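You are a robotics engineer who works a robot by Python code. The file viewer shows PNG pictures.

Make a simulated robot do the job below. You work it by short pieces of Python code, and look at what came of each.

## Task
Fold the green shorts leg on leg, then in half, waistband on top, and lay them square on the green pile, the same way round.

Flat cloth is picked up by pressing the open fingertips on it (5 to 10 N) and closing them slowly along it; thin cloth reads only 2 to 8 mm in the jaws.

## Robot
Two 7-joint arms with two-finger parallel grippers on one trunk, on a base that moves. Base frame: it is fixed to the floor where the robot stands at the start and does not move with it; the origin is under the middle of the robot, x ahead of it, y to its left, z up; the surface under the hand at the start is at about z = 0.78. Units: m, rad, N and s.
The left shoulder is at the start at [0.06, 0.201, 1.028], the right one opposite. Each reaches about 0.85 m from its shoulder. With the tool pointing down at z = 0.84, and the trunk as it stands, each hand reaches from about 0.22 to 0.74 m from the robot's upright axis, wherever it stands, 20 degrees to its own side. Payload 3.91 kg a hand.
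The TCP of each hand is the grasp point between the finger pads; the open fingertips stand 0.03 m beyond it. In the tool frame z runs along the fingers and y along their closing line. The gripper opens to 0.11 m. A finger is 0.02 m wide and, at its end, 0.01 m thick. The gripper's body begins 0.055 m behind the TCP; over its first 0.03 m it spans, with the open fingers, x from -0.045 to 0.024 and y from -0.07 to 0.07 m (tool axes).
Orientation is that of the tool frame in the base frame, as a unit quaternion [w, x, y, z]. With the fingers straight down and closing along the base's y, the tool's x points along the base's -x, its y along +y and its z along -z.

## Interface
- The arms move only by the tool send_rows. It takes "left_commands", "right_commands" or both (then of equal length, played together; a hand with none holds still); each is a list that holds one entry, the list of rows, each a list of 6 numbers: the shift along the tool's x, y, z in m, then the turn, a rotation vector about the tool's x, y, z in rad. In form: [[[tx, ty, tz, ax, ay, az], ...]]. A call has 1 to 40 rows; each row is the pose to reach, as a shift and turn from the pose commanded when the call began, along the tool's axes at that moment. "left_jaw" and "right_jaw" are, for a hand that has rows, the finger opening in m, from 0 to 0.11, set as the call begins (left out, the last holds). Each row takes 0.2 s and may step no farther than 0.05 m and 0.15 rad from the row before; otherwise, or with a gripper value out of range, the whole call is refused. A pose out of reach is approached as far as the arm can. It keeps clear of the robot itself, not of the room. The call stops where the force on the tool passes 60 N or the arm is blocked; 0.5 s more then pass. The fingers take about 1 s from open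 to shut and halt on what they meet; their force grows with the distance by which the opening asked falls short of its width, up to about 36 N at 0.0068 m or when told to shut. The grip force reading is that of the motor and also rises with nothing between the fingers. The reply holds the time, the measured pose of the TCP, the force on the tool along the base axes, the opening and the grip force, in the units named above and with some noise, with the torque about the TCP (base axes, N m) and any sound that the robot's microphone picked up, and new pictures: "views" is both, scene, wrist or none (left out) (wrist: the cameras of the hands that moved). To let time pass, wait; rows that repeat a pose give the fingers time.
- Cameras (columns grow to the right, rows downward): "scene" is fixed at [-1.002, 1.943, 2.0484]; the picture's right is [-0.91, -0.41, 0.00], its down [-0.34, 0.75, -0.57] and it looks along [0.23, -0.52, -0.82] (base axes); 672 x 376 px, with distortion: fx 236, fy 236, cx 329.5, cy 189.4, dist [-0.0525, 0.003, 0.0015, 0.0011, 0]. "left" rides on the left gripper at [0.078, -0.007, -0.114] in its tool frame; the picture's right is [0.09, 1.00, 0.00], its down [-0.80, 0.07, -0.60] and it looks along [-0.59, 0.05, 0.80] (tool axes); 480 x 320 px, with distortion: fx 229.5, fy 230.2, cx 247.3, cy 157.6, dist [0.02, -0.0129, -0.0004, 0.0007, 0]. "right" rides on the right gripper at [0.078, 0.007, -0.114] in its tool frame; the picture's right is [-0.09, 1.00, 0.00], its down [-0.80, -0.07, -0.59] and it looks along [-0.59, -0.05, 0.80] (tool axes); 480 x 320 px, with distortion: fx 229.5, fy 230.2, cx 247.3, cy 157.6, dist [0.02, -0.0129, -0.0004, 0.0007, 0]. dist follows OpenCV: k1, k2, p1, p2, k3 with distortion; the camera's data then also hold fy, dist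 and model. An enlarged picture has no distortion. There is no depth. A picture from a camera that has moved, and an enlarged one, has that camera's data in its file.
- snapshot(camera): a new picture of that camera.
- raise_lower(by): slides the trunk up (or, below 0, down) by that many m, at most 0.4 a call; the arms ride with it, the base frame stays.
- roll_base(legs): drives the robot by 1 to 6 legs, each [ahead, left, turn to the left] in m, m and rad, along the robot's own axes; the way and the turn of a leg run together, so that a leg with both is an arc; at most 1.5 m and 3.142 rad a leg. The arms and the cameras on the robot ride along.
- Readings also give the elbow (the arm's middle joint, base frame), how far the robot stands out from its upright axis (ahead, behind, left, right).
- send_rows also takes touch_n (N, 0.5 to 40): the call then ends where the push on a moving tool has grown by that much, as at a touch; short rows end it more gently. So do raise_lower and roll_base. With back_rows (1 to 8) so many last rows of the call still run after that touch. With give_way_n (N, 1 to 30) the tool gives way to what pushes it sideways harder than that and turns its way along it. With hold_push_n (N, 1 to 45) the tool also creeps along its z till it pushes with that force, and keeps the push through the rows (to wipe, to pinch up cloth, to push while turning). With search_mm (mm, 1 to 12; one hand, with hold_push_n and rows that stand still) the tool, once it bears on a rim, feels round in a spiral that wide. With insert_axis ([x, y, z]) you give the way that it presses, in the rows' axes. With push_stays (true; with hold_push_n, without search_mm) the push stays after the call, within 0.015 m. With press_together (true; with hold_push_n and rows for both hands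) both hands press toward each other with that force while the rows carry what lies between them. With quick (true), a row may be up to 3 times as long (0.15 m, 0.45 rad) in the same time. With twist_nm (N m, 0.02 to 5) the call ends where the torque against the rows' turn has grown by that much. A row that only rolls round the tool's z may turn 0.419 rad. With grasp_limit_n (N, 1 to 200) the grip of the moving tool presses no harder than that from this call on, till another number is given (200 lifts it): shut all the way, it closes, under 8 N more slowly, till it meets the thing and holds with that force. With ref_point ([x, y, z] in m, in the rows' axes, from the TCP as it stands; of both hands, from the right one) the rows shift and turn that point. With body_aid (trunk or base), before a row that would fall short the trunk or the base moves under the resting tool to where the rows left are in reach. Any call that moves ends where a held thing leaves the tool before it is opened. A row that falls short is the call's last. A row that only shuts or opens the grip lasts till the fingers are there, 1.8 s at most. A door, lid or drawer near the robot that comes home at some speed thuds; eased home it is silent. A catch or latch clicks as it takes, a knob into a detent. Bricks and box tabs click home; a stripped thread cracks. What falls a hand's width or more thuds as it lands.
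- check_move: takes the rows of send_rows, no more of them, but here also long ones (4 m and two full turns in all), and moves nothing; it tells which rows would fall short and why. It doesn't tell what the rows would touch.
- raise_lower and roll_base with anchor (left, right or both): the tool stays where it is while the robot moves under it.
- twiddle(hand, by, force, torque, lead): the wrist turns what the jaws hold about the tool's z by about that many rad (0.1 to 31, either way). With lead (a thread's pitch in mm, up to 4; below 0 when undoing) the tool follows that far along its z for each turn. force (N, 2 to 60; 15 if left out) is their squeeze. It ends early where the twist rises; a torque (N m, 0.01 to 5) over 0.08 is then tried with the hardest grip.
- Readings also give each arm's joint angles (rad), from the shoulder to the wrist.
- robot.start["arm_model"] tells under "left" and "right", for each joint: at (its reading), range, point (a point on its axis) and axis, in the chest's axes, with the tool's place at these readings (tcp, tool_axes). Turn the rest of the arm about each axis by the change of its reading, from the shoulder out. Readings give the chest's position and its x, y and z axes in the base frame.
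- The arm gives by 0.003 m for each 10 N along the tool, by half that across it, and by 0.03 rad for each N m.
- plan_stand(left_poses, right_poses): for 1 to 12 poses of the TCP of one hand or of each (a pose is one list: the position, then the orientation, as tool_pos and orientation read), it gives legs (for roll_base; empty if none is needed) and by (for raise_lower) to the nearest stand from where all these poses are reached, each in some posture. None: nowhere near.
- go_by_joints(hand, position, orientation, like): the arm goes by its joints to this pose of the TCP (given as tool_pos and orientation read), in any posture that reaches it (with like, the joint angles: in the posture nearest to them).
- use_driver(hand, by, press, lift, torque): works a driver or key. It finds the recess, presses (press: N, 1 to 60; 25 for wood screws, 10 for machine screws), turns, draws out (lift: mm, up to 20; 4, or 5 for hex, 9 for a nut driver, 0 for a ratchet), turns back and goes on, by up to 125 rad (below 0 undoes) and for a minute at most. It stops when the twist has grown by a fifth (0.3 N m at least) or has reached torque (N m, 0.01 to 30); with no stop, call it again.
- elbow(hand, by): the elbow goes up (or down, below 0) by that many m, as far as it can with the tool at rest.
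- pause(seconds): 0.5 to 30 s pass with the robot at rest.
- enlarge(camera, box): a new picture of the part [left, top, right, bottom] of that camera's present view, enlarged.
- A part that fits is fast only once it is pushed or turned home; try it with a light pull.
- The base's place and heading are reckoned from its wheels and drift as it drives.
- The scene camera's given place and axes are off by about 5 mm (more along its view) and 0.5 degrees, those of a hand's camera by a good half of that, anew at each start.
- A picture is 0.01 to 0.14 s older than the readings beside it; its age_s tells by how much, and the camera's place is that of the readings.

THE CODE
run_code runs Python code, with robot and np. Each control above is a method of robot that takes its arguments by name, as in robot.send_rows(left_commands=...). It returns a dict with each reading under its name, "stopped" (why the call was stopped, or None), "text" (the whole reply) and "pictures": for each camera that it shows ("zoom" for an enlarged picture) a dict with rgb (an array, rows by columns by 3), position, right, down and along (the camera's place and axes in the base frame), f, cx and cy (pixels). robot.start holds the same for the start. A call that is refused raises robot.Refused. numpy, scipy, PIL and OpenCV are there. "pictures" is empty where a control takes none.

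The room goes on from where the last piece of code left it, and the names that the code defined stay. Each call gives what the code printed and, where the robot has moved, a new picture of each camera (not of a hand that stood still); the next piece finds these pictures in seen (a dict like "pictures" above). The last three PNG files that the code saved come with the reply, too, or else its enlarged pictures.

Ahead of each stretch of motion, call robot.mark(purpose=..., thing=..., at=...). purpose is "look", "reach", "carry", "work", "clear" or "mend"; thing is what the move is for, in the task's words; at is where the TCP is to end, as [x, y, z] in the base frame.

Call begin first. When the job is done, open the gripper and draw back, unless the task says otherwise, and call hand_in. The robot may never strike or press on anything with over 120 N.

Request:
begin()

```text
The code runs in /workdir/runs/start0.
t: 0.0
left_tool_pos: [0.4435, 0.0409, 1.1106]
left_orientation: [-0.001, 0.001, 1.0, 0.0]
left_wrist_force: [0.0, 0.0, 0.0]
left_ft_torque: [0.0, 0.0, 0.0]
left_finger_gap: 0.11
left_grasp_force: 0.0
left_joint angles: [-0.632, 0.478, -0.08, 1.367, -0.26, 1.491, 0.602]
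left_elbow: [0.185, 0.218, 1.341]
right_tool_pos: [0.3914, -0.3478, 1.0278]
right_orientation: [-0.001, 0.0, 1.0, 0.001]
right_wrist_force: [0.0, 0.0, 0.0]
right_ft_torque: [0.0, 0.0, 0.0]
right_finger_gap: 0.11
right_grasp_force: 0.0
right_joint angles: [0.105, 0.115, -0.103, 1.758, -0.353, 1.218, -0.093]
right_elbow: [0.098, -0.32, 1.342]
trunk travel left (down, up): [-0.472, 0.118]
robot x, y, heading: [-0.0006, -0.0008, -0.004]
stands out: [0.5, 0.29, 0.3, 0.42]
chest position: [0.0016, -0.0007, 1.0276]
chest axes: [[1.0, 0.0, -0.0015], [0.0, 1.0, 0.0007], [0.0015, -0.0007, 1.0]]
at 0 s; pictures: scene, right, left
```

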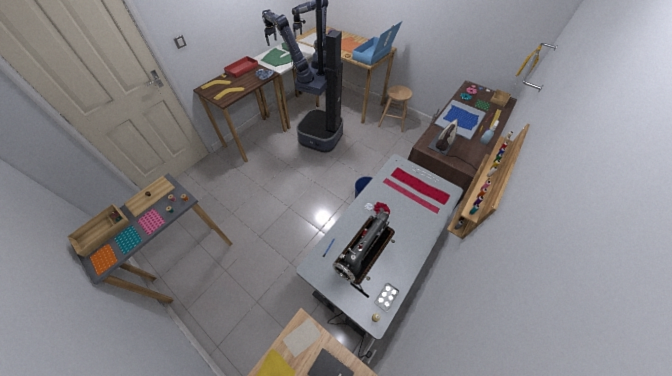

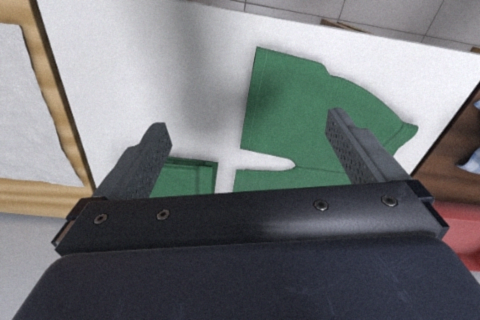

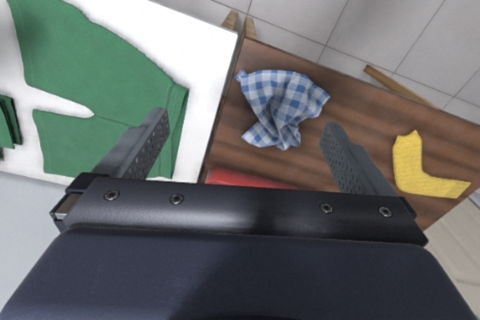

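```python
import numpy as np, cv2
print(robot.start.keys())
for k,v in robot.start['pictures'].items():
    print(k, {a:(b if a!='rgb' else b.shape) for a,b in v.items()})
print(robot.start['arm_model'])
r=robot.enlarge(camera='scene', box=[230,10,350,100])
print(r['text'])
```

```text
dict_keys(['stopped', 'text', 't', 'left_tool_pos', 'left_orientation', 'left_wrist_force', 'left_ft_torque', 'left_finger_gap', 'left_grasp_force', 'left_joint angles', 'left_elbow', 'right_tool_pos', 'right_orientation', 'right_wrist_force', 'right_ft_torque', 'right_finger_gap', 'right_grasp_force', 'right_joint angles', 'right_elbow', 'trunk travel left (down, up)', 'robot x, y, heading', 'stands out', 'chest position', 'chest axes', 'pictures', 'arm_model'])
scene {'position': array([-1.002 ,  1.943 ,  2.0484]), 'right': array([-0.9128, -0.4084,  0.    ]), 'down': array([-0.336 ,  0.751 , -0.5684]), 'along': array([ 0.2321, -0.5188, -0.8228]), 'f': 236.0, 'cx': 329.5, 'cy': 189.4, 'fy': 236.0, 'dist': array([-0.0525,  0.003 ,  0.0015,  0.0011,  0.    ]), 'model': 'radial', 'age_s': 0.016, 'rgb': (376, 672, 3)}
right {'position': array([ 0.3131, -0.3419,  1.1413]), 'right': array([0.0857, 0.9963, 0.0011]), 'down': array([ 0.802 , -0.0697,  0.5932]), 'along': array([ 0.5911, -0.05  , -0.8051]), 'f': 229.5, 'cx': 247.3, 'cy': 157.6, 'fy': 230.2, 'dist': array([ 0.02  , -0.0129, -0.0004,  0.0007,  0.    ]), 'model': 'radial', 'age_s': 0.03, 'rgb': (320, 480, 3)}
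left {'position': array([0.3662, 0.0347, 1.2248]), 'right': array([-8.88e-02,  9.96e-01,  1.00e-04]), 'down': array([0.8012, 0.0714, 0.5941]), 'along': array([ 0.5917,  0.0528, -0.8044]), 'f': 229.5, 'cx': 247.3, 'cy': 157.6, 'fy': 230.2, 'dist': array([ 0.02  , -0.0129, -0.0004,  0.0007,  0.    ]), 'model': 'radial', 'age_s': 0.028, 'rgb': (320, 480, 3)}
{'left': {'at': [-0.63146, 0.47805, -0.07994, 1.36607, -0.25953, 1.49051, 0.60179], 'range': [[-2.25147, 2.25147], [-1.46608, 2.05949], [-2.56563, 2.56563], [0.03491, 2.6529], [-2.86234, 2.86234], [-2.00713, 2.00713], [-3.00197, 3.00197]], 'point': [[0.0586, 0.1468, -0.151], [0.0584, 0.2021, 0.0002], [0.0959, 0.2072, 0.0943], [0.1834, 0.219, 0.3138], [0.2654, 0.1626, 0.306], [0.4396, 0.0427, 0.2895], [0.4398, 0.0426, 0.2195]], 'axis': [[-0.0015, 0.3436, 0.9391], [0.5908, 0.758, -0.2764], [-0.3698, -0.05, -0.9278], [0.5316, 0.8075, -0.2555], [-0.8213, 0.5652, 0.0778], [0.567, 0.8237, 0.0004], [-0.0022, 0.001, 1.0]], 'slides': [False, False, False, False, False, False, False], 'tcp': [0.4401, 0.0425, 0.0845], 'tool_axes': [[-1.0, 0.001, -0.0022], [0.001, 1.0, -0.001], [0.0022, -0.001, -1.0]]}, 'right': {'at': [0.10437, 0.11449, -0.10332, 1.75685, -0.35238, 1.21772, -0.09268], 'range': [[-2.25147, 2.25147], [-1.46608, 2.05949], [-2.56563, 2.56563], [0.03491, 2.6529], [-2.86234, 2.86234], [-2.00713, 2.00713], [-3.00197, 3.00197]], 'point': [[0.0586, -0.1456, -0.1508], [0.0584, -0.2007, 0.0005], [0.0698, -0.2363, 0.0947], [0.0963, -0.3194, 0.3146], [0.1897, -0.328, 0.2802], [0.388, -0.3464, 0.2071], [0.3881, -0.3464, 0.1371]], 'axis': [[0.0015, 0.3423, -0.9396], [0.1037, 0.9345, 0.3406], [0.1122, -0.3512, 0.9296], [0.2051, 0.9235, 0.3242], [0.9347, -0.0866, -0.3447], [0.0923, 0.9957, 0.0001], [0.0012, 0.0, -1.0]], 'slides':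 [False, False, False, False, False, False, False], 'tcp': [0.3882, -0.3464, 0.0021], 'tool_axes': [[-1.0, -0.0003, -0.0012], [-0.0003, 1.0, 0.0], [0.0012, 0.0, -1.0]]}}
3.86 times; it has an f, cx and cy of its own
at 0 s; pictures: 002_zoom.png
```

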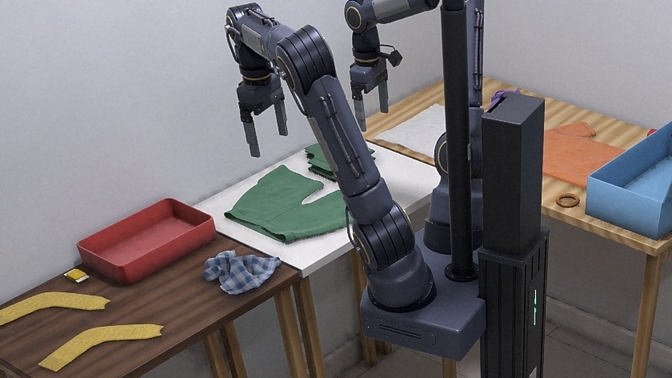

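```python
r=robot.enlarge(camera='scene', box=[258,30,312,66]); Z1=r['pictures']['zoom']
print(r['text'])
r=robot.enlarge(camera='right', box=[130,20,450,220]); Z2=r['pictures']['zoom']
r=robot.enlarge(camera='left', box=[0,0,260,200]); Z3=r['pictures']['zoom']
for z in (Z1,Z2,Z3): print({a:(b if a!='rgb' else b.shape) for a,b in z.items()})
```

```text
9.59 times; it has an f, cx and cy of its own
{'position': array([-1.002 ,  1.943 ,  2.0484]), 'right': array([-0.9128, -0.4084,  0.    ]), 'down': array([-0.336 ,  0.751 , -0.5684]), 'along': array([ 0.2321, -0.5188, -0.8228]), 'f': 2262.1, 'cx': 776.8, 'cy': 1581.5, 'age_s': 0.016, 'rgb': (378, 672, 3)}
{'position': array([ 0.3131, -0.3419,  1.1413]), 'right': array([0.0857, 0.9963, 0.0011]), 'down': array([ 0.802 , -0.0697,  0.5932]), 'along': array([ 0.5911, -0.05  , -0.8051]), 'f': 346.7, 'cx': 176.4, 'cy': 215.9, 'age_s': 0.03, 'rgb': (320, 480, 3)}
{'position': array([0.3662, 0.0347, 1.2248]), 'right': array([-8.88e-02,  9.96e-01,  1.00e-04]), 'down': array([0.8012, 0.0714, 0.5941]), 'along': array([ 0.5917,  0.0528, -0.8044]), 'f': 367.7, 'cx': 400.7, 'cy': 252.1, 'age_s': 0.028, 'rgb': (320, 480, 3)}
at 0 s; pictures: 003_zoom.png, 004_zoom.png, 005_zoom.png
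```

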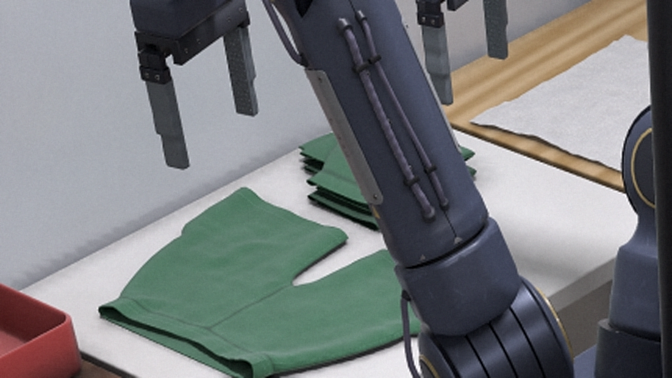

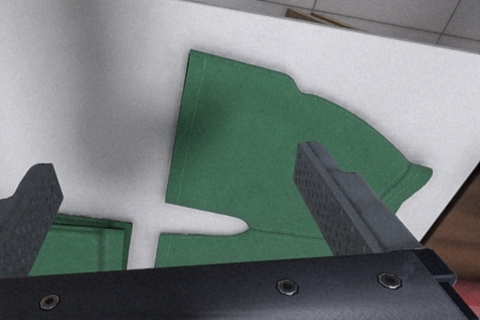

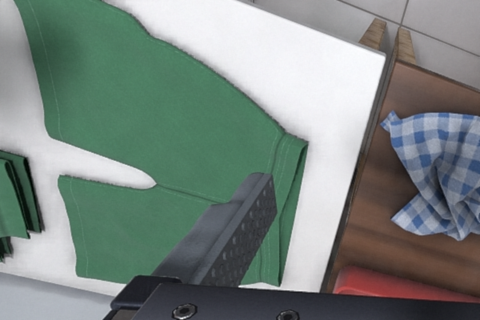

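```python
from PIL import Image
from scipy.spatial.transform import Rotation as Rot
def ray(p,u,v):
    K=np.array([[p['f'],0,p['cx']],[0,p.get('fy',p['f']),p['cy']],[0,0,1]])
    if 'dist' in p:
        x,y=cv2.undistortPoints(np.array([[[u,v]]],float),K,np.array(p['dist'],float))[0,0]
    else:
        x,y=(u-p['cx'])/p['f'],(v-p['cy'])/p['f']
    d=x*p['right']+y*p['down']+p['along']
    return d/np.linalg.norm(d)
def onz(p,u,v,z):
    d=ray(p,u,v); return p['position']+d*(z-p['position'][2])/d[2]
def proj(p,P):
    P=np.asarray(P,float)-p['position']
    z=P@p['along']; x=P@p['right']/z; y=P@p['down']/z
    if 'dist' in p:
        k1,k2,p1,p2,k3=p['dist']; r2=x*x+y*y; c=1+k1*r2+k2*r2**2+k3*r2**3
        x,y=x*c+2*p1*x*y+p2*(r2+2*x*x), y*c+p1*(r2+2*y*y)+2*p2*x*y
    return np.stack([p['f']*x+p['cx'],p.get('fy',p['f'])*y+p['cy']],-1)
def tri(*obs):
    A=np.zeros((3,3));b=np.zeros(3)
    for p,u,v in obs:
        d=ray(p,u,v);M=np.eye(3)-np.outer(d,d);A+=M;b+=M@p['position']
    X=np.linalg.solve(A,b)
    return X,[round(float(np.linalg.norm(np.cross(X-p['position'],ray(p,u,v)))),4) for p,u,v in obs]
def ortho(p,z,xr=(0.2,0.8),yr=(-0.65,0.15),res=0.001,grid=True):
    # up = +x ; left = +y
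    xs=np.arange(xr[1],xr[0],-res); ys=np.arange(yr[1],yr[0],-res)
    X,Y=np.meshgrid(xs,ys,indexing='ij')
    P=np.stack([X,Y,np.full_like(X,z)],-1)
    uv=proj(p,P).astype(np.float32)
    zz=(P-p['position'])@p['along']
    rr=np.hypot((P-p['position'])@p['right'],(P-p['position'])@p['down'])/zz
    uv[(zz<0.01)|(rr>1.6)]=-100
    im=cv2.remap(p['rgb'],uv[...,0],uv[...,1],cv2.INTER_CUBIC)
    if grid:
        ov=im.copy()
        for x in np.arange(np.ceil(xr[0]/0.05)*0.05,xr[1],0.05):
            r_=int(round((xr[1]-x)/res)); cv2.line(ov,(0,r_),(im.shape[1],r_),(255,255,0),1)
        for y in np.arange(np.ceil(yr[0]/0.05)*0.05,yr[1],0.05):
            c=int(round((yr[1]-y)/res)); cv2.line(ov,(c,0),(c,im.shape[0]),(255,255,0),1)
        im=cv2.addWeighted(ov,0.3,im,0.7,0)
        for x in np.arange(np.ceil(xr[0]/0.05)*0.05,xr[1],0.05):
            r_=int(round((xr[1]-x)/res)); cv2.putText(im,'%.2f'%x,(0,r_),0,0.4,(255,0,0),1)
        for y in np.arange(np.ceil(yr[0]/0.05)*0.05,yr[1],0.05):
            c=int(round((yr[1]-y)/res)); cv2.putText(im,'%.2f'%y,(c-16,12),0,0.4,(255,0,0),1)
    return im
def save(im,n): Image.fromarray(im).save(n)
print('crotch',tri((Z2,249,228),(Z3,156,184),(Z1,293,284)))
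print('near hem inner',tri((Z2,165,202),(Z3,50,136)))
print('far hem inner',tri((Z2,160,234),(Z3,59,176),(Z1,347,238)))
print('near waist',tri((Z2,433,168),(Z3,309,141)))
print('far hem outer',tri((Z3,77,276),(Z1,245,187)))
print('far waist',tri((Z3,280,286),(Z1,99,313)))
S=robot.start['pictures']
save(ortho(S['left'],0.78),'a.png');save(ortho(S['right'],0.78),'b.png');save(ortho(Z1,0.78),'c.png')
```

```text
crotch (array([ 0.60442609, -0.27187628,  0.77547307]), [0.0051, 0.0079, 0.0127])
near hem inner (array([ 0.55542136, -0.37678153,  0.78067382]), [0.0003, 0.0003])
far hem inner (array([ 0.60432021, -0.39281745,  0.77501145]), [0.0061, 0.0074, 0.0129])
near waist (array([ 0.53174823, -0.06212242,  0.78561106]), [0.0004, 0.0004])
far hem outer (array([ 0.77955503, -0.45137331,  0.77203837]), [0.012, 0.012])
far waist (array([ 0.76500882, -0.12529797,  0.77821769]), [0.0115, 0.0115])
at 0 s; pictures: a.png, b.png, c.png
```

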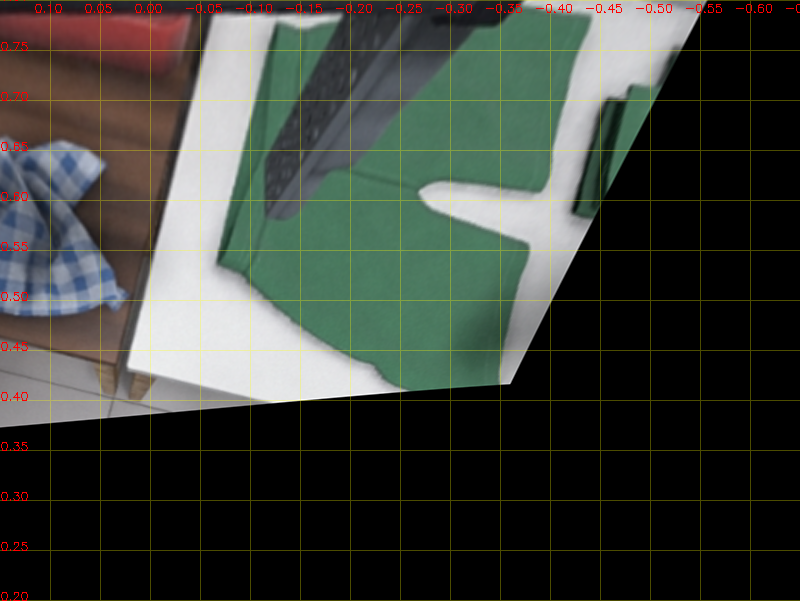

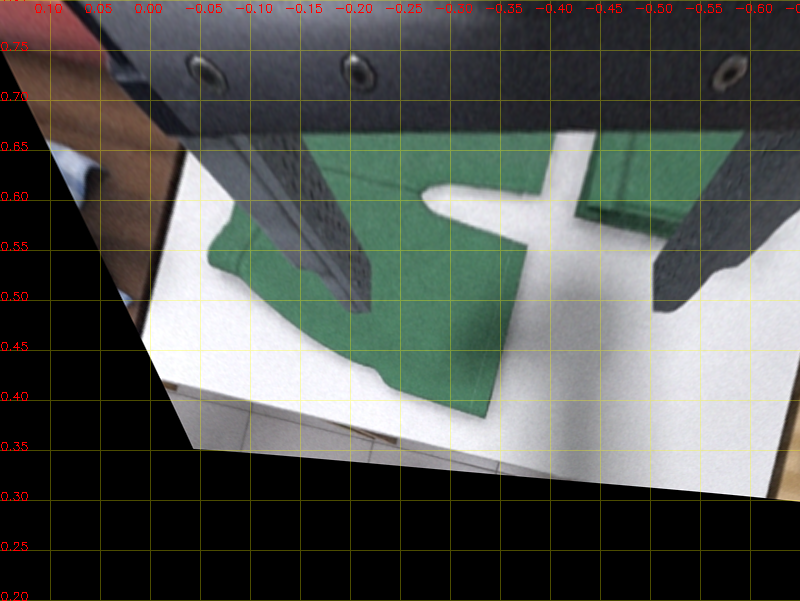

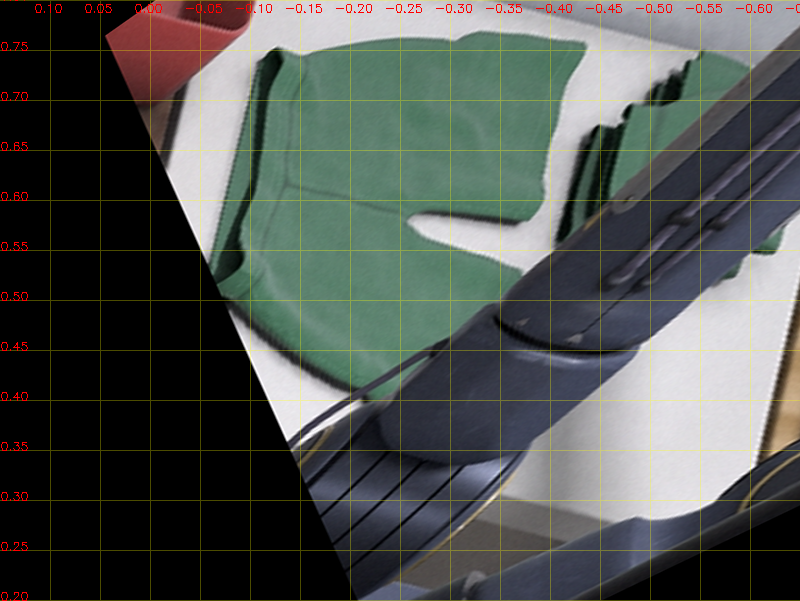

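```python
r=robot.enlarge(camera='scene', box=[280,30,302,48]); Z4=r['pictures']['zoom']
r=robot.enlarge(camera='right', box=[140,145,240,210]); Z5=r['pictures']['zoom']
r=robot.enlarge(camera='left', box=[0,85,80,175]); Z6=r['pictures']['zoom']
```

```text
at 0 s; pictures: 006_zoom.png, 007_zoom.png, 008_zoom.png
```

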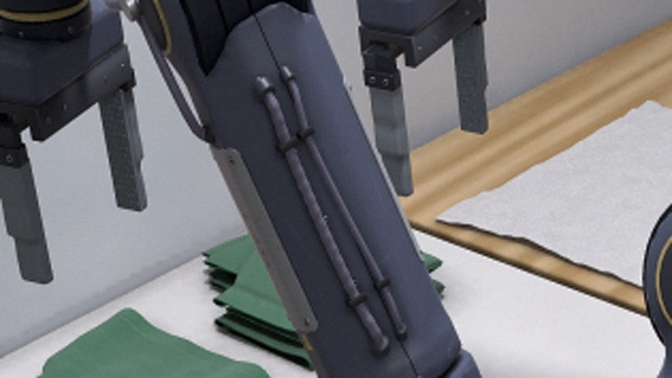

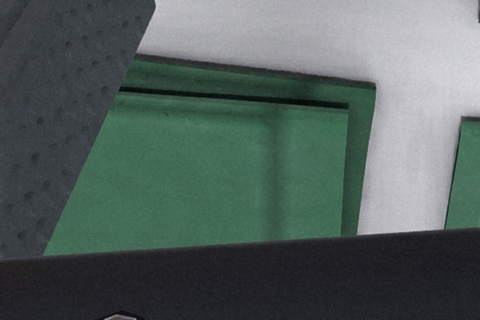

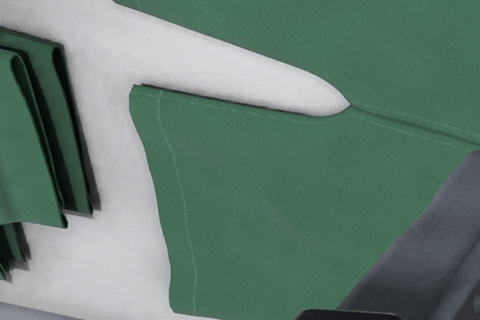

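```python
r=robot.enlarge(camera='scene', box=[250,60,400,165]); Z7=r['pictures']['zoom']
save(ortho(S['scene'],0.78,xr=(-0.7,1.1),yr=(-1.3,0.9),res=0.0025,grid=False),'a.png')
def Q(yaw,tilt=0):
    R=Rot.from_euler('z',yaw)*Rot.from_quat([0,1,0,0])
    q=R.as_quat(); return [q[3],q[0],q[1],q[2]]
th=np.radians(-14)
print(robot.plan_stand(left_poses=[[0.535,-0.085,0.81]+Q(th),[0.76,-0.14,0.81]+Q(th)],right_poses=[[0.41,-0.32,0.81]+Q(th),[0.76,-0.42,0.81]+Q(th),[0.72,-0.6,0.85]+Q(th)]))
save(Z7['rgb'],'z.png')
```

```text
{'stopped': None, 'text': 'legs: [[0.15, -0.225, 0.0], [0.0, 0.0, -0.262]]\nby: 0.0', 'legs': [[0.15, -0.225, 0.0], [0.0, 0.0, -0.262]], 'by': 0.0, 'pictures': {}}
at 0 s; pictures: scene, a.png, z.png
```

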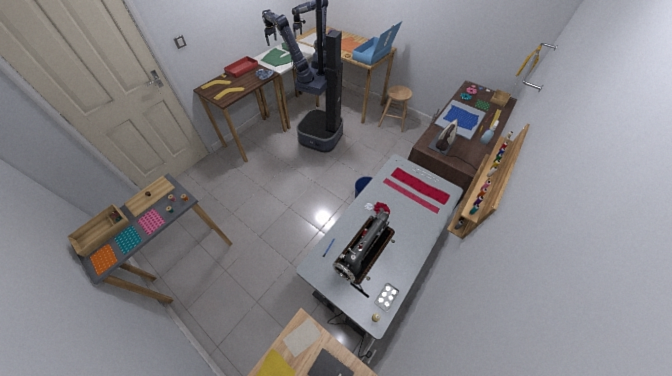

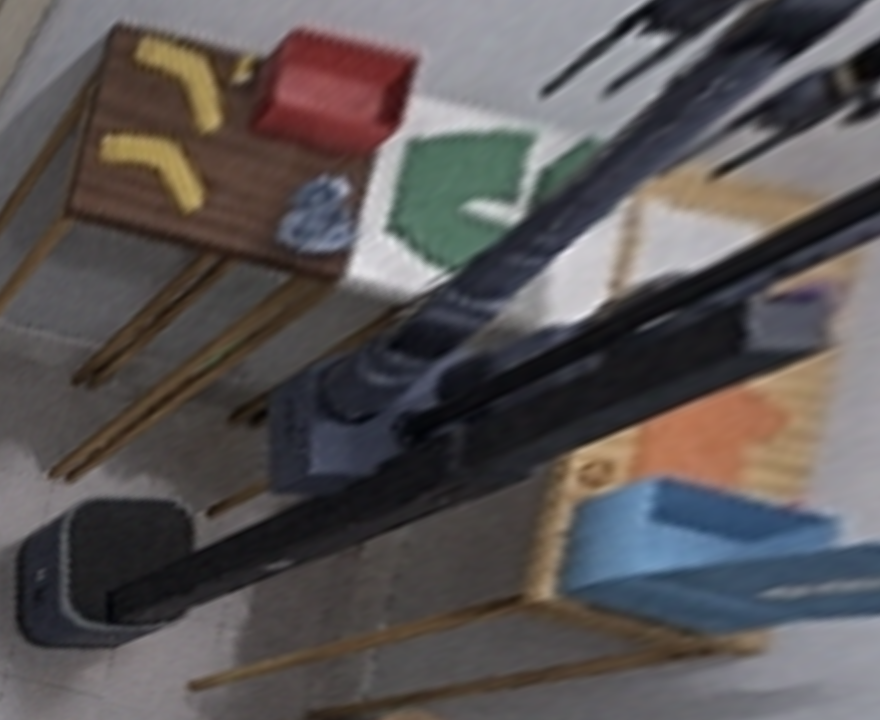

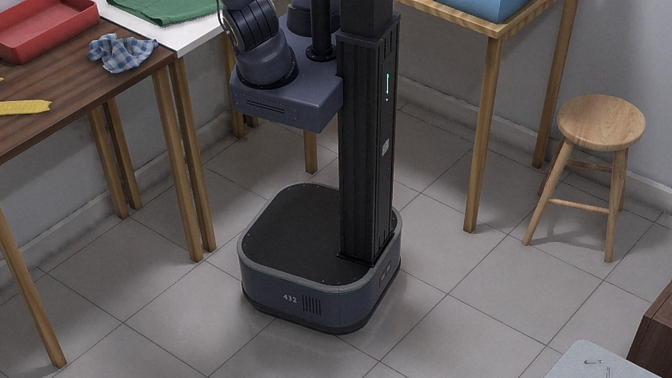

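```python
th=np.radians(-14.0)
n_=np.array([np.cos(th),np.sin(th),0]); t_=np.array([-np.sin(th),np.cos(th),0])
def uvz(P): P=np.asarray(P); return np.round([P@n_,P@t_,P[2]],3)
for nm,(u,v,z) in dict(legL=(210,250,0),legL2=(197,260,0),legR=(311,172,0),legRback=(238,136,0),woodleg=(469,231,0),woodcorner=(496,28,0.78),woodedge=(410,0,0.78),whitecorner=(180,53,0.78),b1=(243,288,0.03),b2=(340,333,0.03),b3=(399,270,0.03),bt1=(241,240,0.25),bt2=(302,183,0.25),bt3=(400,220,0.25),bt4=(340,295,0.25),pl1=(230,82,0.83),pl2=(318,105,0.83),pl3=(233,110,0.72),pl4=(318,133,0.72)).items():
    P=onz(Z7,u,v,z); print(nm,P.round(3),uvz(P))
for nm,(u,v) in dict(a=(93,188),b=(40,0),c=(240,13),d=(478,54),e=(413,178)).items():
    P=onz(S['right'],u,v,0.78); print(nm,P.round(3),uvz(P))
for nm,(u,v) in dict(a=(239,33),b=(200,183),c=(150,0),wall=(0,171),wall2=(70,186)).items():
    P=onz(S['left'],u,v,0.78); print(nm,P.round(3),uvz(P))
r=robot.enlarge(camera='scene', box=[290,55,345,105])
```

```text
legL [ 0.446 -0.003  0.   ] [0.433 0.105 0.   ]
legL2 [0.462 0.063 0.   ] [0.433 0.173 0.   ]
legR [ 0.307 -0.572  0.   ] [ 0.436 -0.481  0.   ]
legRback [ 0.69  -0.665  0.   ] [ 0.83  -0.479  0.   ]
woodleg [-0.391 -0.493  0.   ] [-0.26  -0.573  0.   ]
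woodcorner [-0.393 -0.454  0.78 ] [-0.272 -0.536  0.78 ]
woodedge [-0.1   -0.503  0.78 ] [ 0.025 -0.512  0.78 ]
whitecorner [0.388 0.046 0.78 ] [0.366 0.138 0.78 ]
b1 [0.221 0.15  0.03 ] [0.178 0.199 0.03 ]
b2 [-0.178  0.206  0.03 ] [-0.223  0.157  0.03 ]
b3 [-0.242 -0.158  0.03 ] [-0.197 -0.212  0.03 ]
bt1 [0.2   0.151 0.25 ] [0.158 0.195 0.25 ]
bt2 [ 0.149 -0.197  0.25 ] [ 0.192 -0.155  0.25 ]
bt3 [-0.236 -0.154  0.25 ] [-0.192 -0.207  0.25 ]
bt4 [-0.201  0.25   0.25 ] [-0.256  0.194  0.25 ]
pl1 [0.139 0.189 0.83 ] [0.089 0.217 0.83 ]
pl2 [-0.119  0.19   0.83 ] [-0.162  0.155  0.83 ]
pl3 [0.166 0.15  0.72 ] [0.125 0.186 0.72 ]
pl4 [-0.097  0.151  0.72 ] [-0.13   0.123  0.72 ]
a [ 0.63  -0.702  0.78 ] [ 0.782 -0.529  0.78 ]
b [ 0.303 -0.611  0.78 ] [ 0.442 -0.519  0.78 ]
c [ 0.34  -0.354  0.78 ] [ 0.416 -0.261  0.78 ]
d [ 0.421 -0.012  0.78 ] [0.411 0.09  0.78 ]
e [ 0.661 -0.026  0.78 ] [0.647 0.134 0.78 ]
a [0.431 0.026 0.78 ] [0.412 0.13  0.78 ]
b [ 0.787 -0.052  0.78 ] [0.776 0.14  0.78 ]
c [ 0.397 -0.118  0.78 ] [ 0.414 -0.019  0.78 ]
wall [ 0.79 -0.55  0.78] [ 0.9   -0.343  0.78 ]
wall2 [ 0.827 -0.393  0.78 ] [ 0.898 -0.181  0.78 ]
at 0 s; pictures: 012_zoom.png
```

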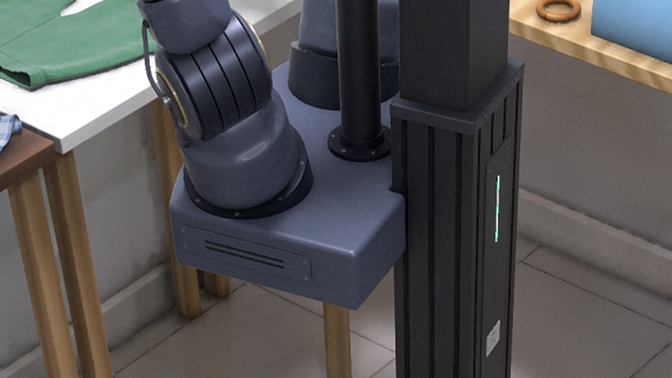

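```python
print('pile top corner',[ (uvz(a),b) for a,b in [tri((Z5,347,106),(Z6,16,54))]])
print('pile low corner',[ (uvz(a),b) for a,b in [tri((Z5,376,88),(Z6,61,47))]])
for nm,(u,v,z) in dict(w1=(60,226,0),w2=(10,262,0),w3=(150,180,0),w4=(40,222,0.08)).items():
    P=onz(Z7,u,v,z); print(nm,uvz(P))
def W(u,v,z): return u*n_+v*t_+np.array([0,0,z])
def RR(yaw=0,pitch=0,roll=0):
    # yaw about vertical (rel. table), pitch>0: fingers point away from robot, roll>0: fingers point to the left
    return Rot.from_euler('z',th+yaw)*Rot.from_euler('y',-pitch)*Rot.from_euler('x',roll)*Rot.from_quat([0,1,0,0])
def qq(R): q=R.as_quat(); return [q[3],q[0],q[1],q[2]]
def pose(u,v,z,*a): return list(W(u,v,z))+qq(RR(*a))
d=np.radians
print(robot.plan_stand(left_poses=[pose(0.77,0.045,0.81),pose(0.54,0.045,0.82,0,d(30)),pose(0.68,-0.29,0.85),pose(0.84,-0.29,1.0,0,d(20))],
   right_poses=[pose(0.85,-0.21,0.81,0,d(10)),pose(0.47,-0.21,0.82,0,d(15)),pose(0.68,-0.41,0.85)])['text'])
r=robot.enlarge(camera='scene', box=[235,75,300,140]); Z8=r['pictures']['zoom']
r=robot.enlarge(camera='left', box=[0,140,100,230]); Z9=r['pictures']['zoom']
```

```text
pile top corner [(array([ 0.675, -0.279,  0.791]), [0.0016, 0.0016])]
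pile low corner [(array([ 0.674, -0.269,  0.775]), [0.0005, 0.0005])]
w1 [0.973 0.357 0.   ]
w2 [0.961 0.601 0.   ]
w3 [ 0.907 -0.047  0.   ]
w4 [0.953 0.438 0.08 ]
legs: None
by: None
at 0 s; pictures: scene, 014_zoom.png, 015_zoom.png
```

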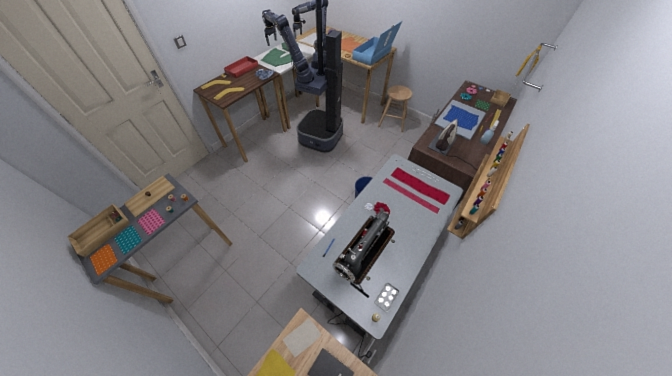

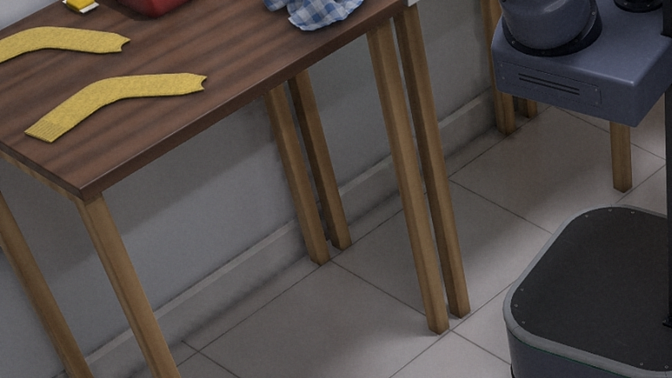

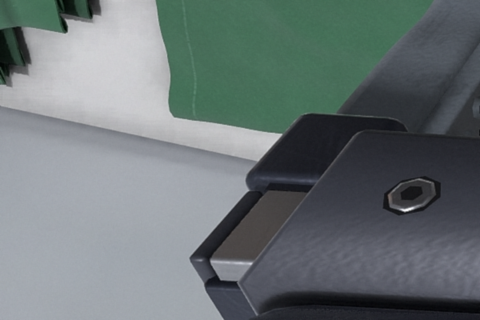

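```python
for nm,(u,v,z) in dict(backleg=(322,266,0),backleg2=(345,250,0),front=(440,335,0),front2=(463,318,0),bb1=(190,345,0),bb2=(375,222,0),bb3=(470,155,0),bb4=(280,283,0)).items():
    print(nm,uvz(onz(Z8,u,v,z)))
print(uvz(onz(Z9,0,106,0.78)),uvz(onz(Z9,250,160,0.78)),uvz(onz(Z9,172,116,0.78)))
L=[pose(0.77,0.045,0.81),pose(0.54,0.045,0.82,0,d(30)),pose(0.68,-0.29,0.85)]
Rr=[pose(0.85,-0.21,0.81,0,d(10)),pose(0.47,-0.21,0.82,0,d(0)),pose(0.68,-0.41,0.85)]
print(robot.plan_stand(left_poses=L[:1],right_poses=Rr[:1])['text'])
print(robot.plan_stand(left_poses=L,right_poses=Rr)['text'])
print(robot.plan_stand(left_poses=[L[0],pose(0.54,0.045,0.82,0,d(10))],right_poses=Rr)['text'])
# own arm model
AM=robot.start['arm_model']
def fk(hand,q):
    m=AM[hand]; R=np.eye(3); t=np.zeros(3); pts=[]
    for i in range(7):
        p=np.array(m['point'][i]); a=np.array(m['axis'][i]); a=a/np.linalg.norm(a)
        pts.append(R@p+t)
        Ri=Rot.from_rotvec(a*(q[i]-m['at'][i])).as_matrix()
        t=R@(p-Ri@p)+t; R=R@Ri
    return R@np.array(m['tcp'])+t, R@np.array(m['tool_axes']).T, pts
from scipy.optimize import least_squares
def ik(hand,p,R,q0=None):
    m=AM[hand]; q0=np.array(m['at'] if q0 is None else q0); lo,hi=np.array(m['range']).T
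    def f(q):
        P,M,_=fk(hand,q)
        return np.r_[(P-p)*10,Rot.from_matrix(M@R.as_matrix().T).as_rotvec()*2,(q-q0)*0.01]
    s=least_squares(f,np.clip(q0,lo+0.03,hi-0.03),bounds=(lo+0.02,hi-0.02))
    return s.x,np.linalg.norm(s.fun[:3])/10,np.linalg.norm(s.fun[3:6])/2
def test(hand,stand,u,v,z,*a):
    su,sv,sy=stand; Rb=Rot.from_euler('z',th+sy)
    p=Rb.inv().apply(W(u,v,z)-W(su,sv,1.0276)); R=Rb.inv()*RR(*a)
    q,e,er=ik(hand,p,R); print(hand,(u,v,z),np.round(np.degrees(a)),q.round(2),round(e,3),round(er,3))
st=(0.18,-0.17,0)
test('left',st,0.77,0.045,0.81,0,0);test('left',st,0.54,0.045,0.82,0,d(30));test('left',st,0.54,0.045,0.82,0,d(45));test('left',st,0.68,-0.29,0.85,0,0);test('left',st,0.84,-0.29,1.0,0,d(20))
for a in (0,10): test('right',st,0.85,-0.21,0.81,0,d(a))
for a in (0,15,30): test('right',st,0.47,-0.21,0.82,0,d(a))
```

```text
backleg [0.808 0.185 0.   ]
backleg2 [0.808 0.11  0.   ]
front [0.42  0.184 0.   ]
front2 [0.418 0.11  0.   ]
bb1 [0.841 0.556 0.   ]
bb2 [ 0.828 -0.009  0.   ]
bb3 [ 0.832 -0.348  0.   ]
bb4 [0.84  0.287 0.   ]
[ 0.899 -0.351  0.78 ] [ 0.898 -0.191  0.78 ] [ 0.869 -0.238  0.78 ]
legs: [[0.15, -0.225, 0.0], [0.0, 0.0, -0.262]]
by: 0.0
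legs: [[0.15, -0.15, 0.0], [0.0, 0.0, -0.262]]
by: 0.0
legs: [[0.15, -0.225, 0.0], [0.0, 0.0, -0.262]]
by: 0.0
left (0.77, 0.045, 0.81) [0. 0.] [-0.03  1.   -0.11  1.23 -0.33  0.93  0.17] 0.0 0.0
left (0.54, 0.045, 0.82) [ 0. 30.] [-0.5   0.69 -0.68  2.52 -0.17 -0.49  0.14] 0.0 0.0
left (0.54, 0.045, 0.82) [ 0. 45.] [-0.34  0.86 -0.57  2.62 -0.1  -1.06  0.06] 0.0 0.0
left (0.68, -0.29, 0.85) [0. 0.] [-0.65  1.18 -0.07  1.14 -0.25  1.04  0.77] 0.0 0.0
left (0.84, -0.29, 1.0) [ 0. 20.] [-0.61  1.36 -0.14  0.3  -0.34  1.38  0.58] 0.0 0.0
right (0.85, -0.21, 0.81) [0. 0.] [-0.25  1.46 -0.05  0.47 -0.29  1.32  0.33] 0.0 0.0
right (0.85, -0.21, 0.81) [ 0. 10.] [-0.28  1.31 -0.1   0.8  -0.34  0.98  0.42] 0.0 0.0
right (0.47, -0.21, 0.82) [0. 0.] [-0.86  0.77 -0.33  2.25 -0.17  0.36  0.77] 0.0 0.0
right (0.47, -0.21, 0.82) [ 0. 15.] [-0.34  0.8   0.38  2.39 -1.61  0.7   2.17] 0.0 0.0
right (0.47, -0.21, 0.82) [ 0. 30.] [-0.17  1.05  0.67  2.49 -1.98  1.25  2.52] 0.0 0.0
at 0 s; pictures: scene
```

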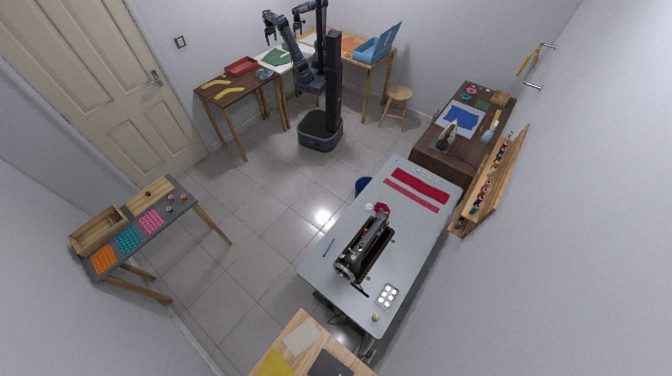

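```python
robot.mark(purpose='reach',thing='green shorts',at=[float(x) for x in W(0.633,-0.129,1.11)])
r=robot.roll_base(legs=[[0.169,-0.191,-0.240]])
print(r['text'])
last=r
```

```text
t: 2.2
left_tool_pos: [0.5858, -0.2741, 1.1108]
left_orientation: [-0.001, 0.121, 0.993, 0.001]
left_wrist_force: [-0.1, -0.3, 0.2]
left_ft_torque: [0.03, -0.02, 0.0]
left_finger_gap: 0.11
left_grasp_force: 0.0
left_joint angles: [-0.632, 0.48, -0.08, 1.363, -0.26, 1.494, 0.602]
left_elbow: [0.378, -0.04, 1.341]
right_tool_pos: [0.4422, -0.6391, 1.0277]
right_orientation: [-0.002, 0.12, 0.993, 0.001]
right_wrist_force: [0.0, 0.3, 0.2]
right_ft_torque: [-0.06, -0.02, 0.0]
right_finger_gap: 0.11
right_grasp_force: 0.1
right_joint angles: [0.105, 0.115, -0.105, 1.756, -0.351, 1.22, -0.094]
right_elbow: [0.165, -0.542, 1.342]
trunk travel left (down, up): [-0.472, 0.118]
robot x, y, heading: [0.1479, -0.2064, -0.239]
stands out: [0.5, 0.29, 0.3, 0.42]
chest position: [0.1467, -0.2088, 1.0276]
chest axes: [[0.9711, -0.2385, -0.0017], [0.2385, 0.9711, 0.0008], [0.0014, -0.0012, 1.0]]
at 2 s; pictures: scene, right, left
```

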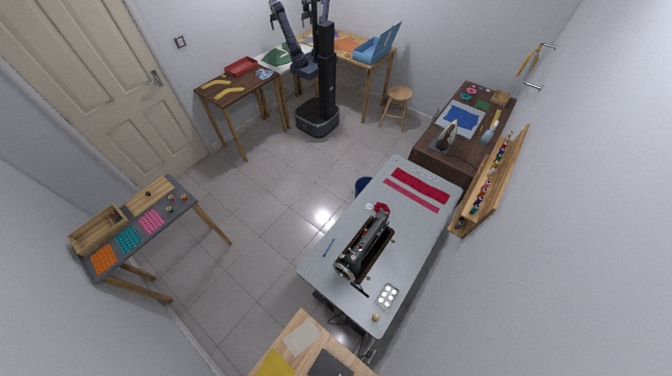

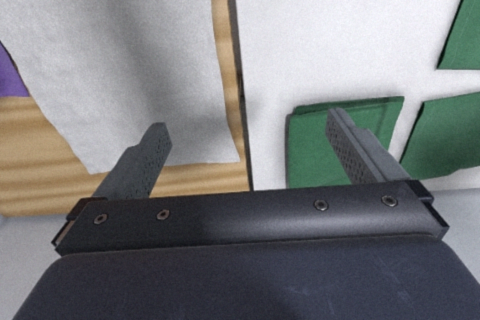

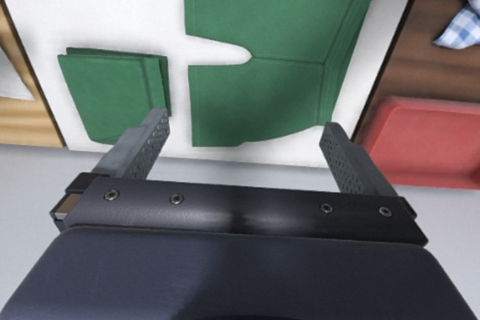

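```python
def orthoT(p,z,ur=(0.4,0.92),vr=(-0.55,0.15),res=0.0008,grid=True,gain=1.0):
    us=np.arange(ur[1],ur[0],-res); vs=np.arange(vr[1],vr[0],-res)
    U,V=np.meshgrid(us,vs,indexing='ij')
    P=U[...,None]*n_+V[...,None]*t_+np.array([0,0,z])
    uv=proj(p,P).astype(np.float32)
    D=P-p['position']; zz=D@p['along']; rr=np.hypot(D@p['right'],D@p['down'])/zz
    uv[(zz<0.01)|(rr>1.6)]=-100
    im=cv2.remap(p['rgb'],uv[...,0],uv[...,1],cv2.INTER_CUBIC)
    im=np.clip(im.astype(float)*gain,0,255).astype(np.uint8)
    if grid:
        ov=im.copy()
        gu=np.arange(np.ceil(ur[0]/0.05)*0.05,ur[1],0.05); gv=np.arange(np.ceil(vr[0]/0.05)*0.05,vr[1],0.05)
        for x in gu: r_=int(round((ur[1]-x)/res)); cv2.line(ov,(0,r_),(im.shape[1],r_),(255,255,0),1)
        for y in gv: c=int(round((vr[1]-y)/res)); cv2.line(ov,(c,0),(c,im.shape[0]),(255,255,0),1)
        im=cv2.addWeighted(ov,0.25,im,0.75,0)
        for x in gu: cv2.putText(im,'%.2f'%x,(0,int(round((ur[1]-x)/res))),0,0.4,(255,0,0),1)
        for y in gv: cv2.putText(im,'%.2f'%y,(int(round((vr[1]-y)/res))-16,12),0,0.4,(255,0,0),1)
    return im
P1=dict(seen)
ZL1=robot.enlarge(camera='left', box=[40,30,200,160])['pictures']['zoom']
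ZL2=robot.enlarge(camera='left', box=[170,0,380,160])['pictures']['zoom']
ZR1=robot.enlarge(camera='right', box=[270,50,480,200])['pictures']['zoom']
save(ZL1['rgb'],'a.png');save(ZL2['rgb'],'b.png');save(ZR1['rgb'],'c.png')
```

```text
at 2 s; pictures: a.png, b.png, c.png
```

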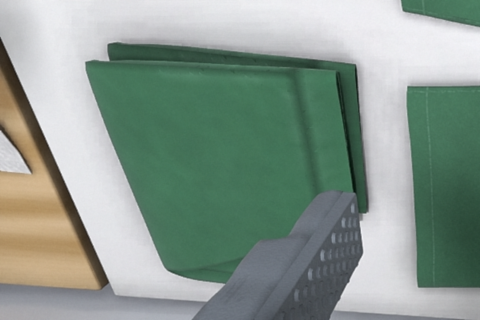

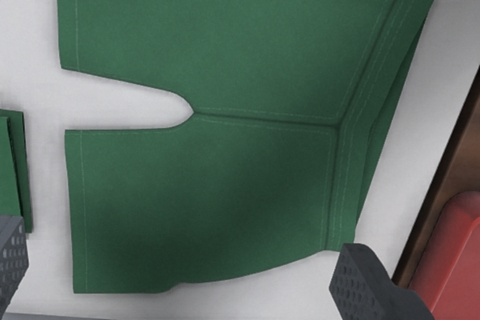

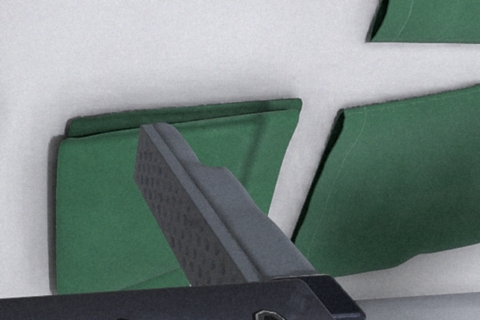

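```python
save(orthoT(P1['left'],0.78),'a.png');save(orthoT(P1['right'],0.78),'b.png');save(orthoT(S['right'],0.78),'c.png')
```

```text
at 2 s; pictures: a.png, b.png, c.png
```

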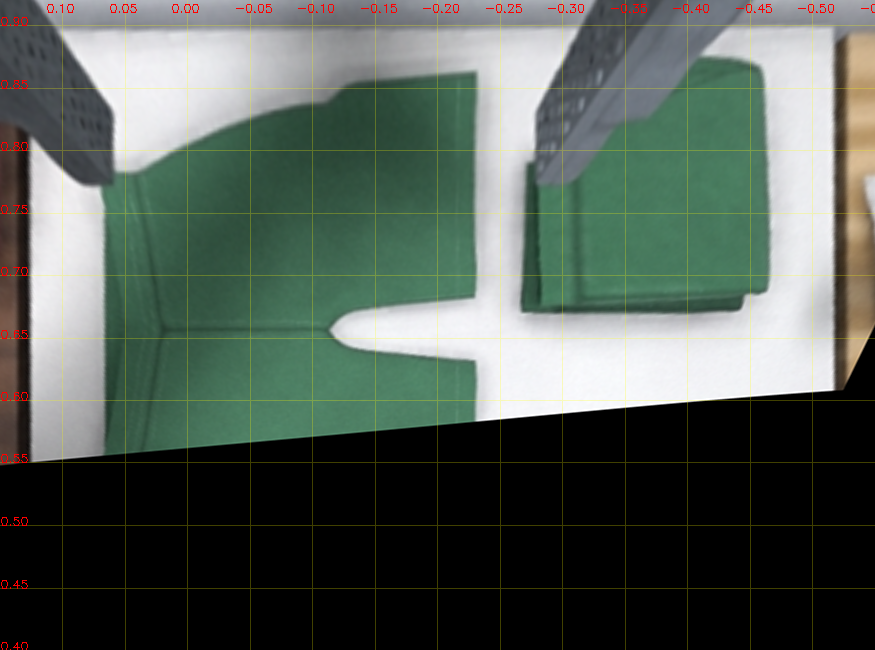

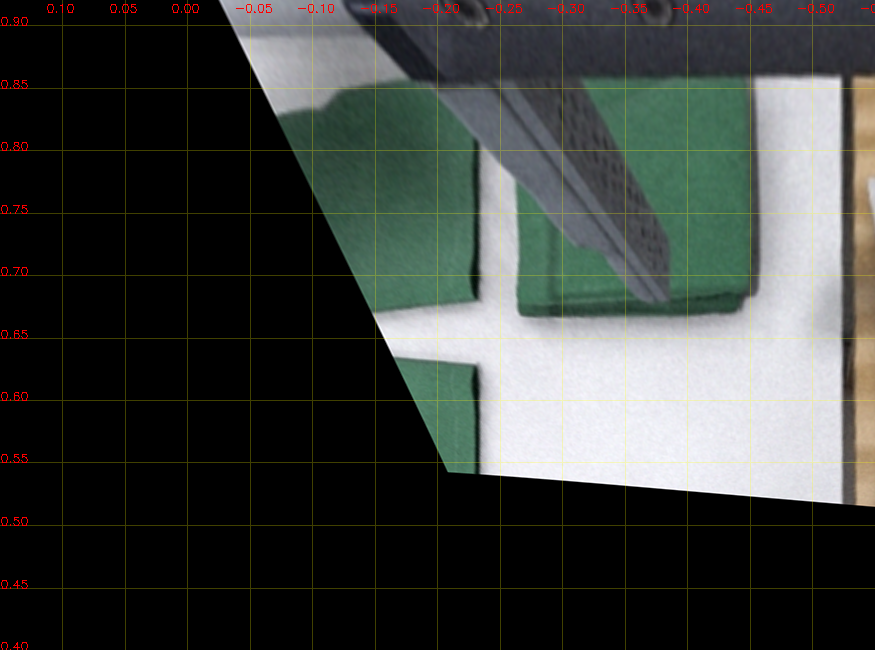

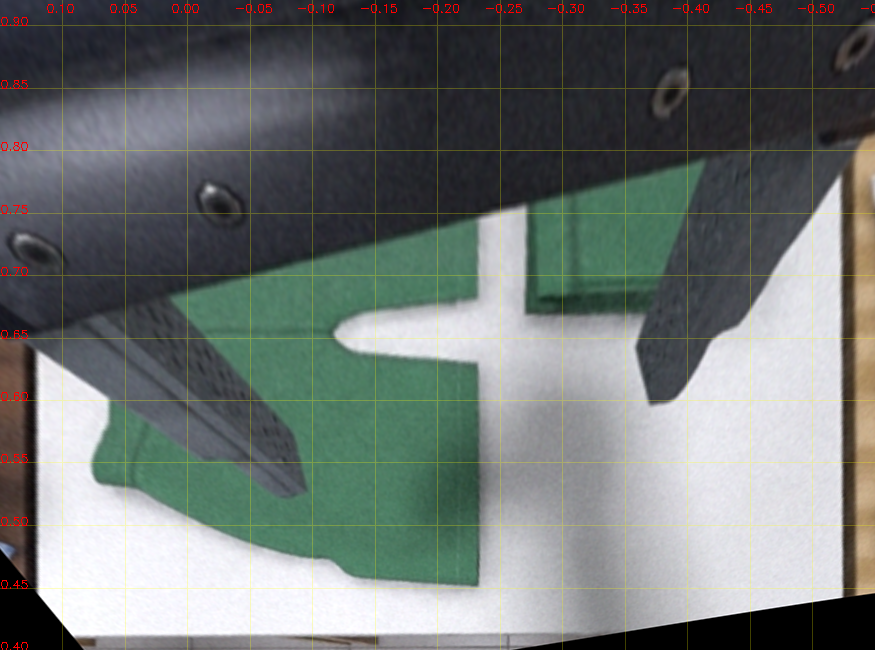

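```python
for nm,o in dict(topfoldnear=((ZL1,87,62),(ZR1,60,140)),topwaistnear=((ZL1,336,70),(ZR1,299,110)),lowfoldnear=((ZL1,108,44),(ZR1,68,120)),lowwaist=((ZL1,356,65),(ZR1,301,99)),hemfar=((ZL1,407,87),(ZR1,344,109)),hemnear=((ZL1,403,11),(ZR1,372,41))).items():
    X,e=tri(*o); print(nm,uvz(X),e)
def cur(h,r=None):
    r=r or last; q=r[h+'_orientation']
    return np.array(r[h+'_tool_pos'],float),Rot.from_quat([q[1],q[2],q[3],q[0]])
def tip(h,r=None):
    p,R=cur(h,r); return p+R.apply([0,0,0.03])
def TP(u,v,z,yaw=0,pitch=0,roll=0,ref=(0,0,0.03)):
    R=RR(d(yaw),d(pitch),d(roll)); return (W(u,v,z)-R.apply(ref),R)
def rows(h,poses):
    p0,R0=cur(h); out=[]
    for p,R in poses:
        out.append([float(x) for x in np.r_[R0.inv().apply(p-p0),(R0.inv()*R).as_rotvec()]])
    return [out]
def ease(s): return s*s*(3-2*s)
def line(a,b,n,arc=0.0,e=ease):
    out=[]
    for i in range(1,n+1):
        s=e(i/n); p=a[0]*(1-s)+b[0]*s+np.array([0,0,arc*4*s*(1-s)])
        out.append((p,a[1]*Rot.from_rotvec((a[1].inv()*b[1]).as_rotvec()*s)))
    return out
def show(r):
    print('t',r['t'],'stopped',r['stopped'])
    for h in ('left','right'):
        p,R=cur(h,r); e=(Rot.from_euler('z',-th)*R*Rot.from_quat([0,1,0,0]).inv()).as_euler('ZYX',degrees=True)
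        print(h,'tip',uvz(tip(h,r)),'yaw/pitch/roll',np.round([e[0],-e[1],e[2]],1),'F',r[h+'_wrist_force'],'gap',r[h+'_finger_gap'],'grip',r[h+'_grasp_force'],'q',np.round(r[h+'_joint angles'],2))
def go(L=None,R=None,check=False,**kw):
    global last
    a={}
    if L is not None: a['left_commands']=rows('left',L)
    if R is not None: a['right_commands']=rows('right',R)
    if check:
        r=robot.check_move(**a); print(r['text']); return r
    r=robot.send_rows(**a,**kw); last=r; show(r); return r
LA=line(cur('left'),TP(0.766,0.035,0.815),14,arc=0.02)
RA=line(cur('right'),TP(0.842,-0.200,0.815,0,7),14,arc=0.04)
go(LA,RA,check=True)
go(LA+[TP(0.769,0.035,0.778)],RA+[TP(0.848,-0.200,0.778,0,7)],check=True)
print(max(np.linalg.norm(a[0]-b[0]) for a,b in zip(RA[1:],RA[:-1])))
```

```text
topfoldnear [ 0.682 -0.45   0.794] [0.0011, 0.0011]
topwaistnear [ 0.671 -0.275  0.796] [0.0009, 0.0009]
lowfoldnear [ 0.673 -0.442  0.779] [0.0009, 0.0009]
lowwaist [ 0.67  -0.265  0.78 ] [0.0012, 0.0012]
hemfar [ 0.682 -0.229  0.78 ] [0.0017, 0.0017]
hemnear [ 0.63  -0.229  0.78 ] [0.0018, 0.0018]
every row is in reach
every row is in reach
0.04793246464464564
at 2 s; pictures: scene
```

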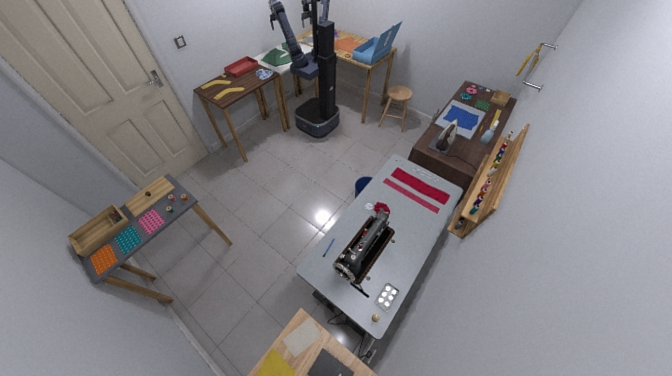

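```python
LA=line(cur('left'),TP(0.766,0.035,0.812),15,arc=0.02)
RA=line(cur('right'),TP(0.842,-0.200,0.812,0,7),15,arc=0.04)
robot.mark(purpose='reach',thing='far leg of the green shorts',at=[float(x) for x in TP(0.848,-0.2,0.776,0,7)[0]])
r=go(LA,RA,left_jaw=0.04,right_jaw=0.04)
print(r['text'])
```

```text
t 6.4 stopped None
left tip [0.765 0.036 0.812] yaw/pitch/roll [ 0.1 -0.2 -0. ] F [-0.2, -0.1, 0.1] gap 0.04 grip 0.1 q [-0.11  0.91 -0.16  1.32 -0.28  0.94  0.18]
right tip [ 0.842 -0.2    0.814] yaw/pitch/roll [-0.1  6.8 -0.1] F [0.3, 0.3, 0.2] gap 0.0398 grip 0.0 q [-0.29  1.2  -0.02  0.91 -0.41  1.05  0.48]
t: 6.4
left_tool_pos: [0.7513, -0.1504, 0.8423]
left_orientation: [-0.002, 0.121, 0.993, 0.0]
left_wrist_force: [-0.2, -0.1, 0.1]
left_ft_torque: [0.02, -0.01, 0.0]
left_finger_gap: 0.04
left_grasp_force: 0.1
left_joint angles: [-0.112, 0.909, -0.161, 1.323, -0.279, 0.941, 0.18]
left_elbow: [0.519, -0.047, 1.233]
right_tool_pos: [0.7648, -0.3966, 0.8436]
right_orientation: [0.059, 0.123, 0.991, -0.008]
right_wrist_force: [0.3, 0.3, 0.2]
right_ft_torque: [-0.05, 0.03, 0.0]
right_finger_gap: 0.0398
right_grasp_force: 0.0
right_joint angles: [-0.29, 1.197, -0.017, 0.911, -0.412, 1.049, 0.48]
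right_elbow: [0.459, -0.448, 1.174]
left joints allow a turn about the tool's z of: [3.491, -3.491]
right joints allow a turn about the tool's z of: [2.793, -3.665]
trunk travel left (down, up): [-0.472, 0.118]
robot x, y, heading: [0.1479, -0.2064, -0.239]
stands out: [0.68, 0.29, 0.3, 0.29]
chest position: [0.1482, -0.2078, 1.0276]
chest axes: [[0.9712, -0.2384, -0.0029], [0.2384, 0.9712, -0.0004], [0.0029, -0.0003, 1.0]]
at 6 s; pictures: scene, right, left
```

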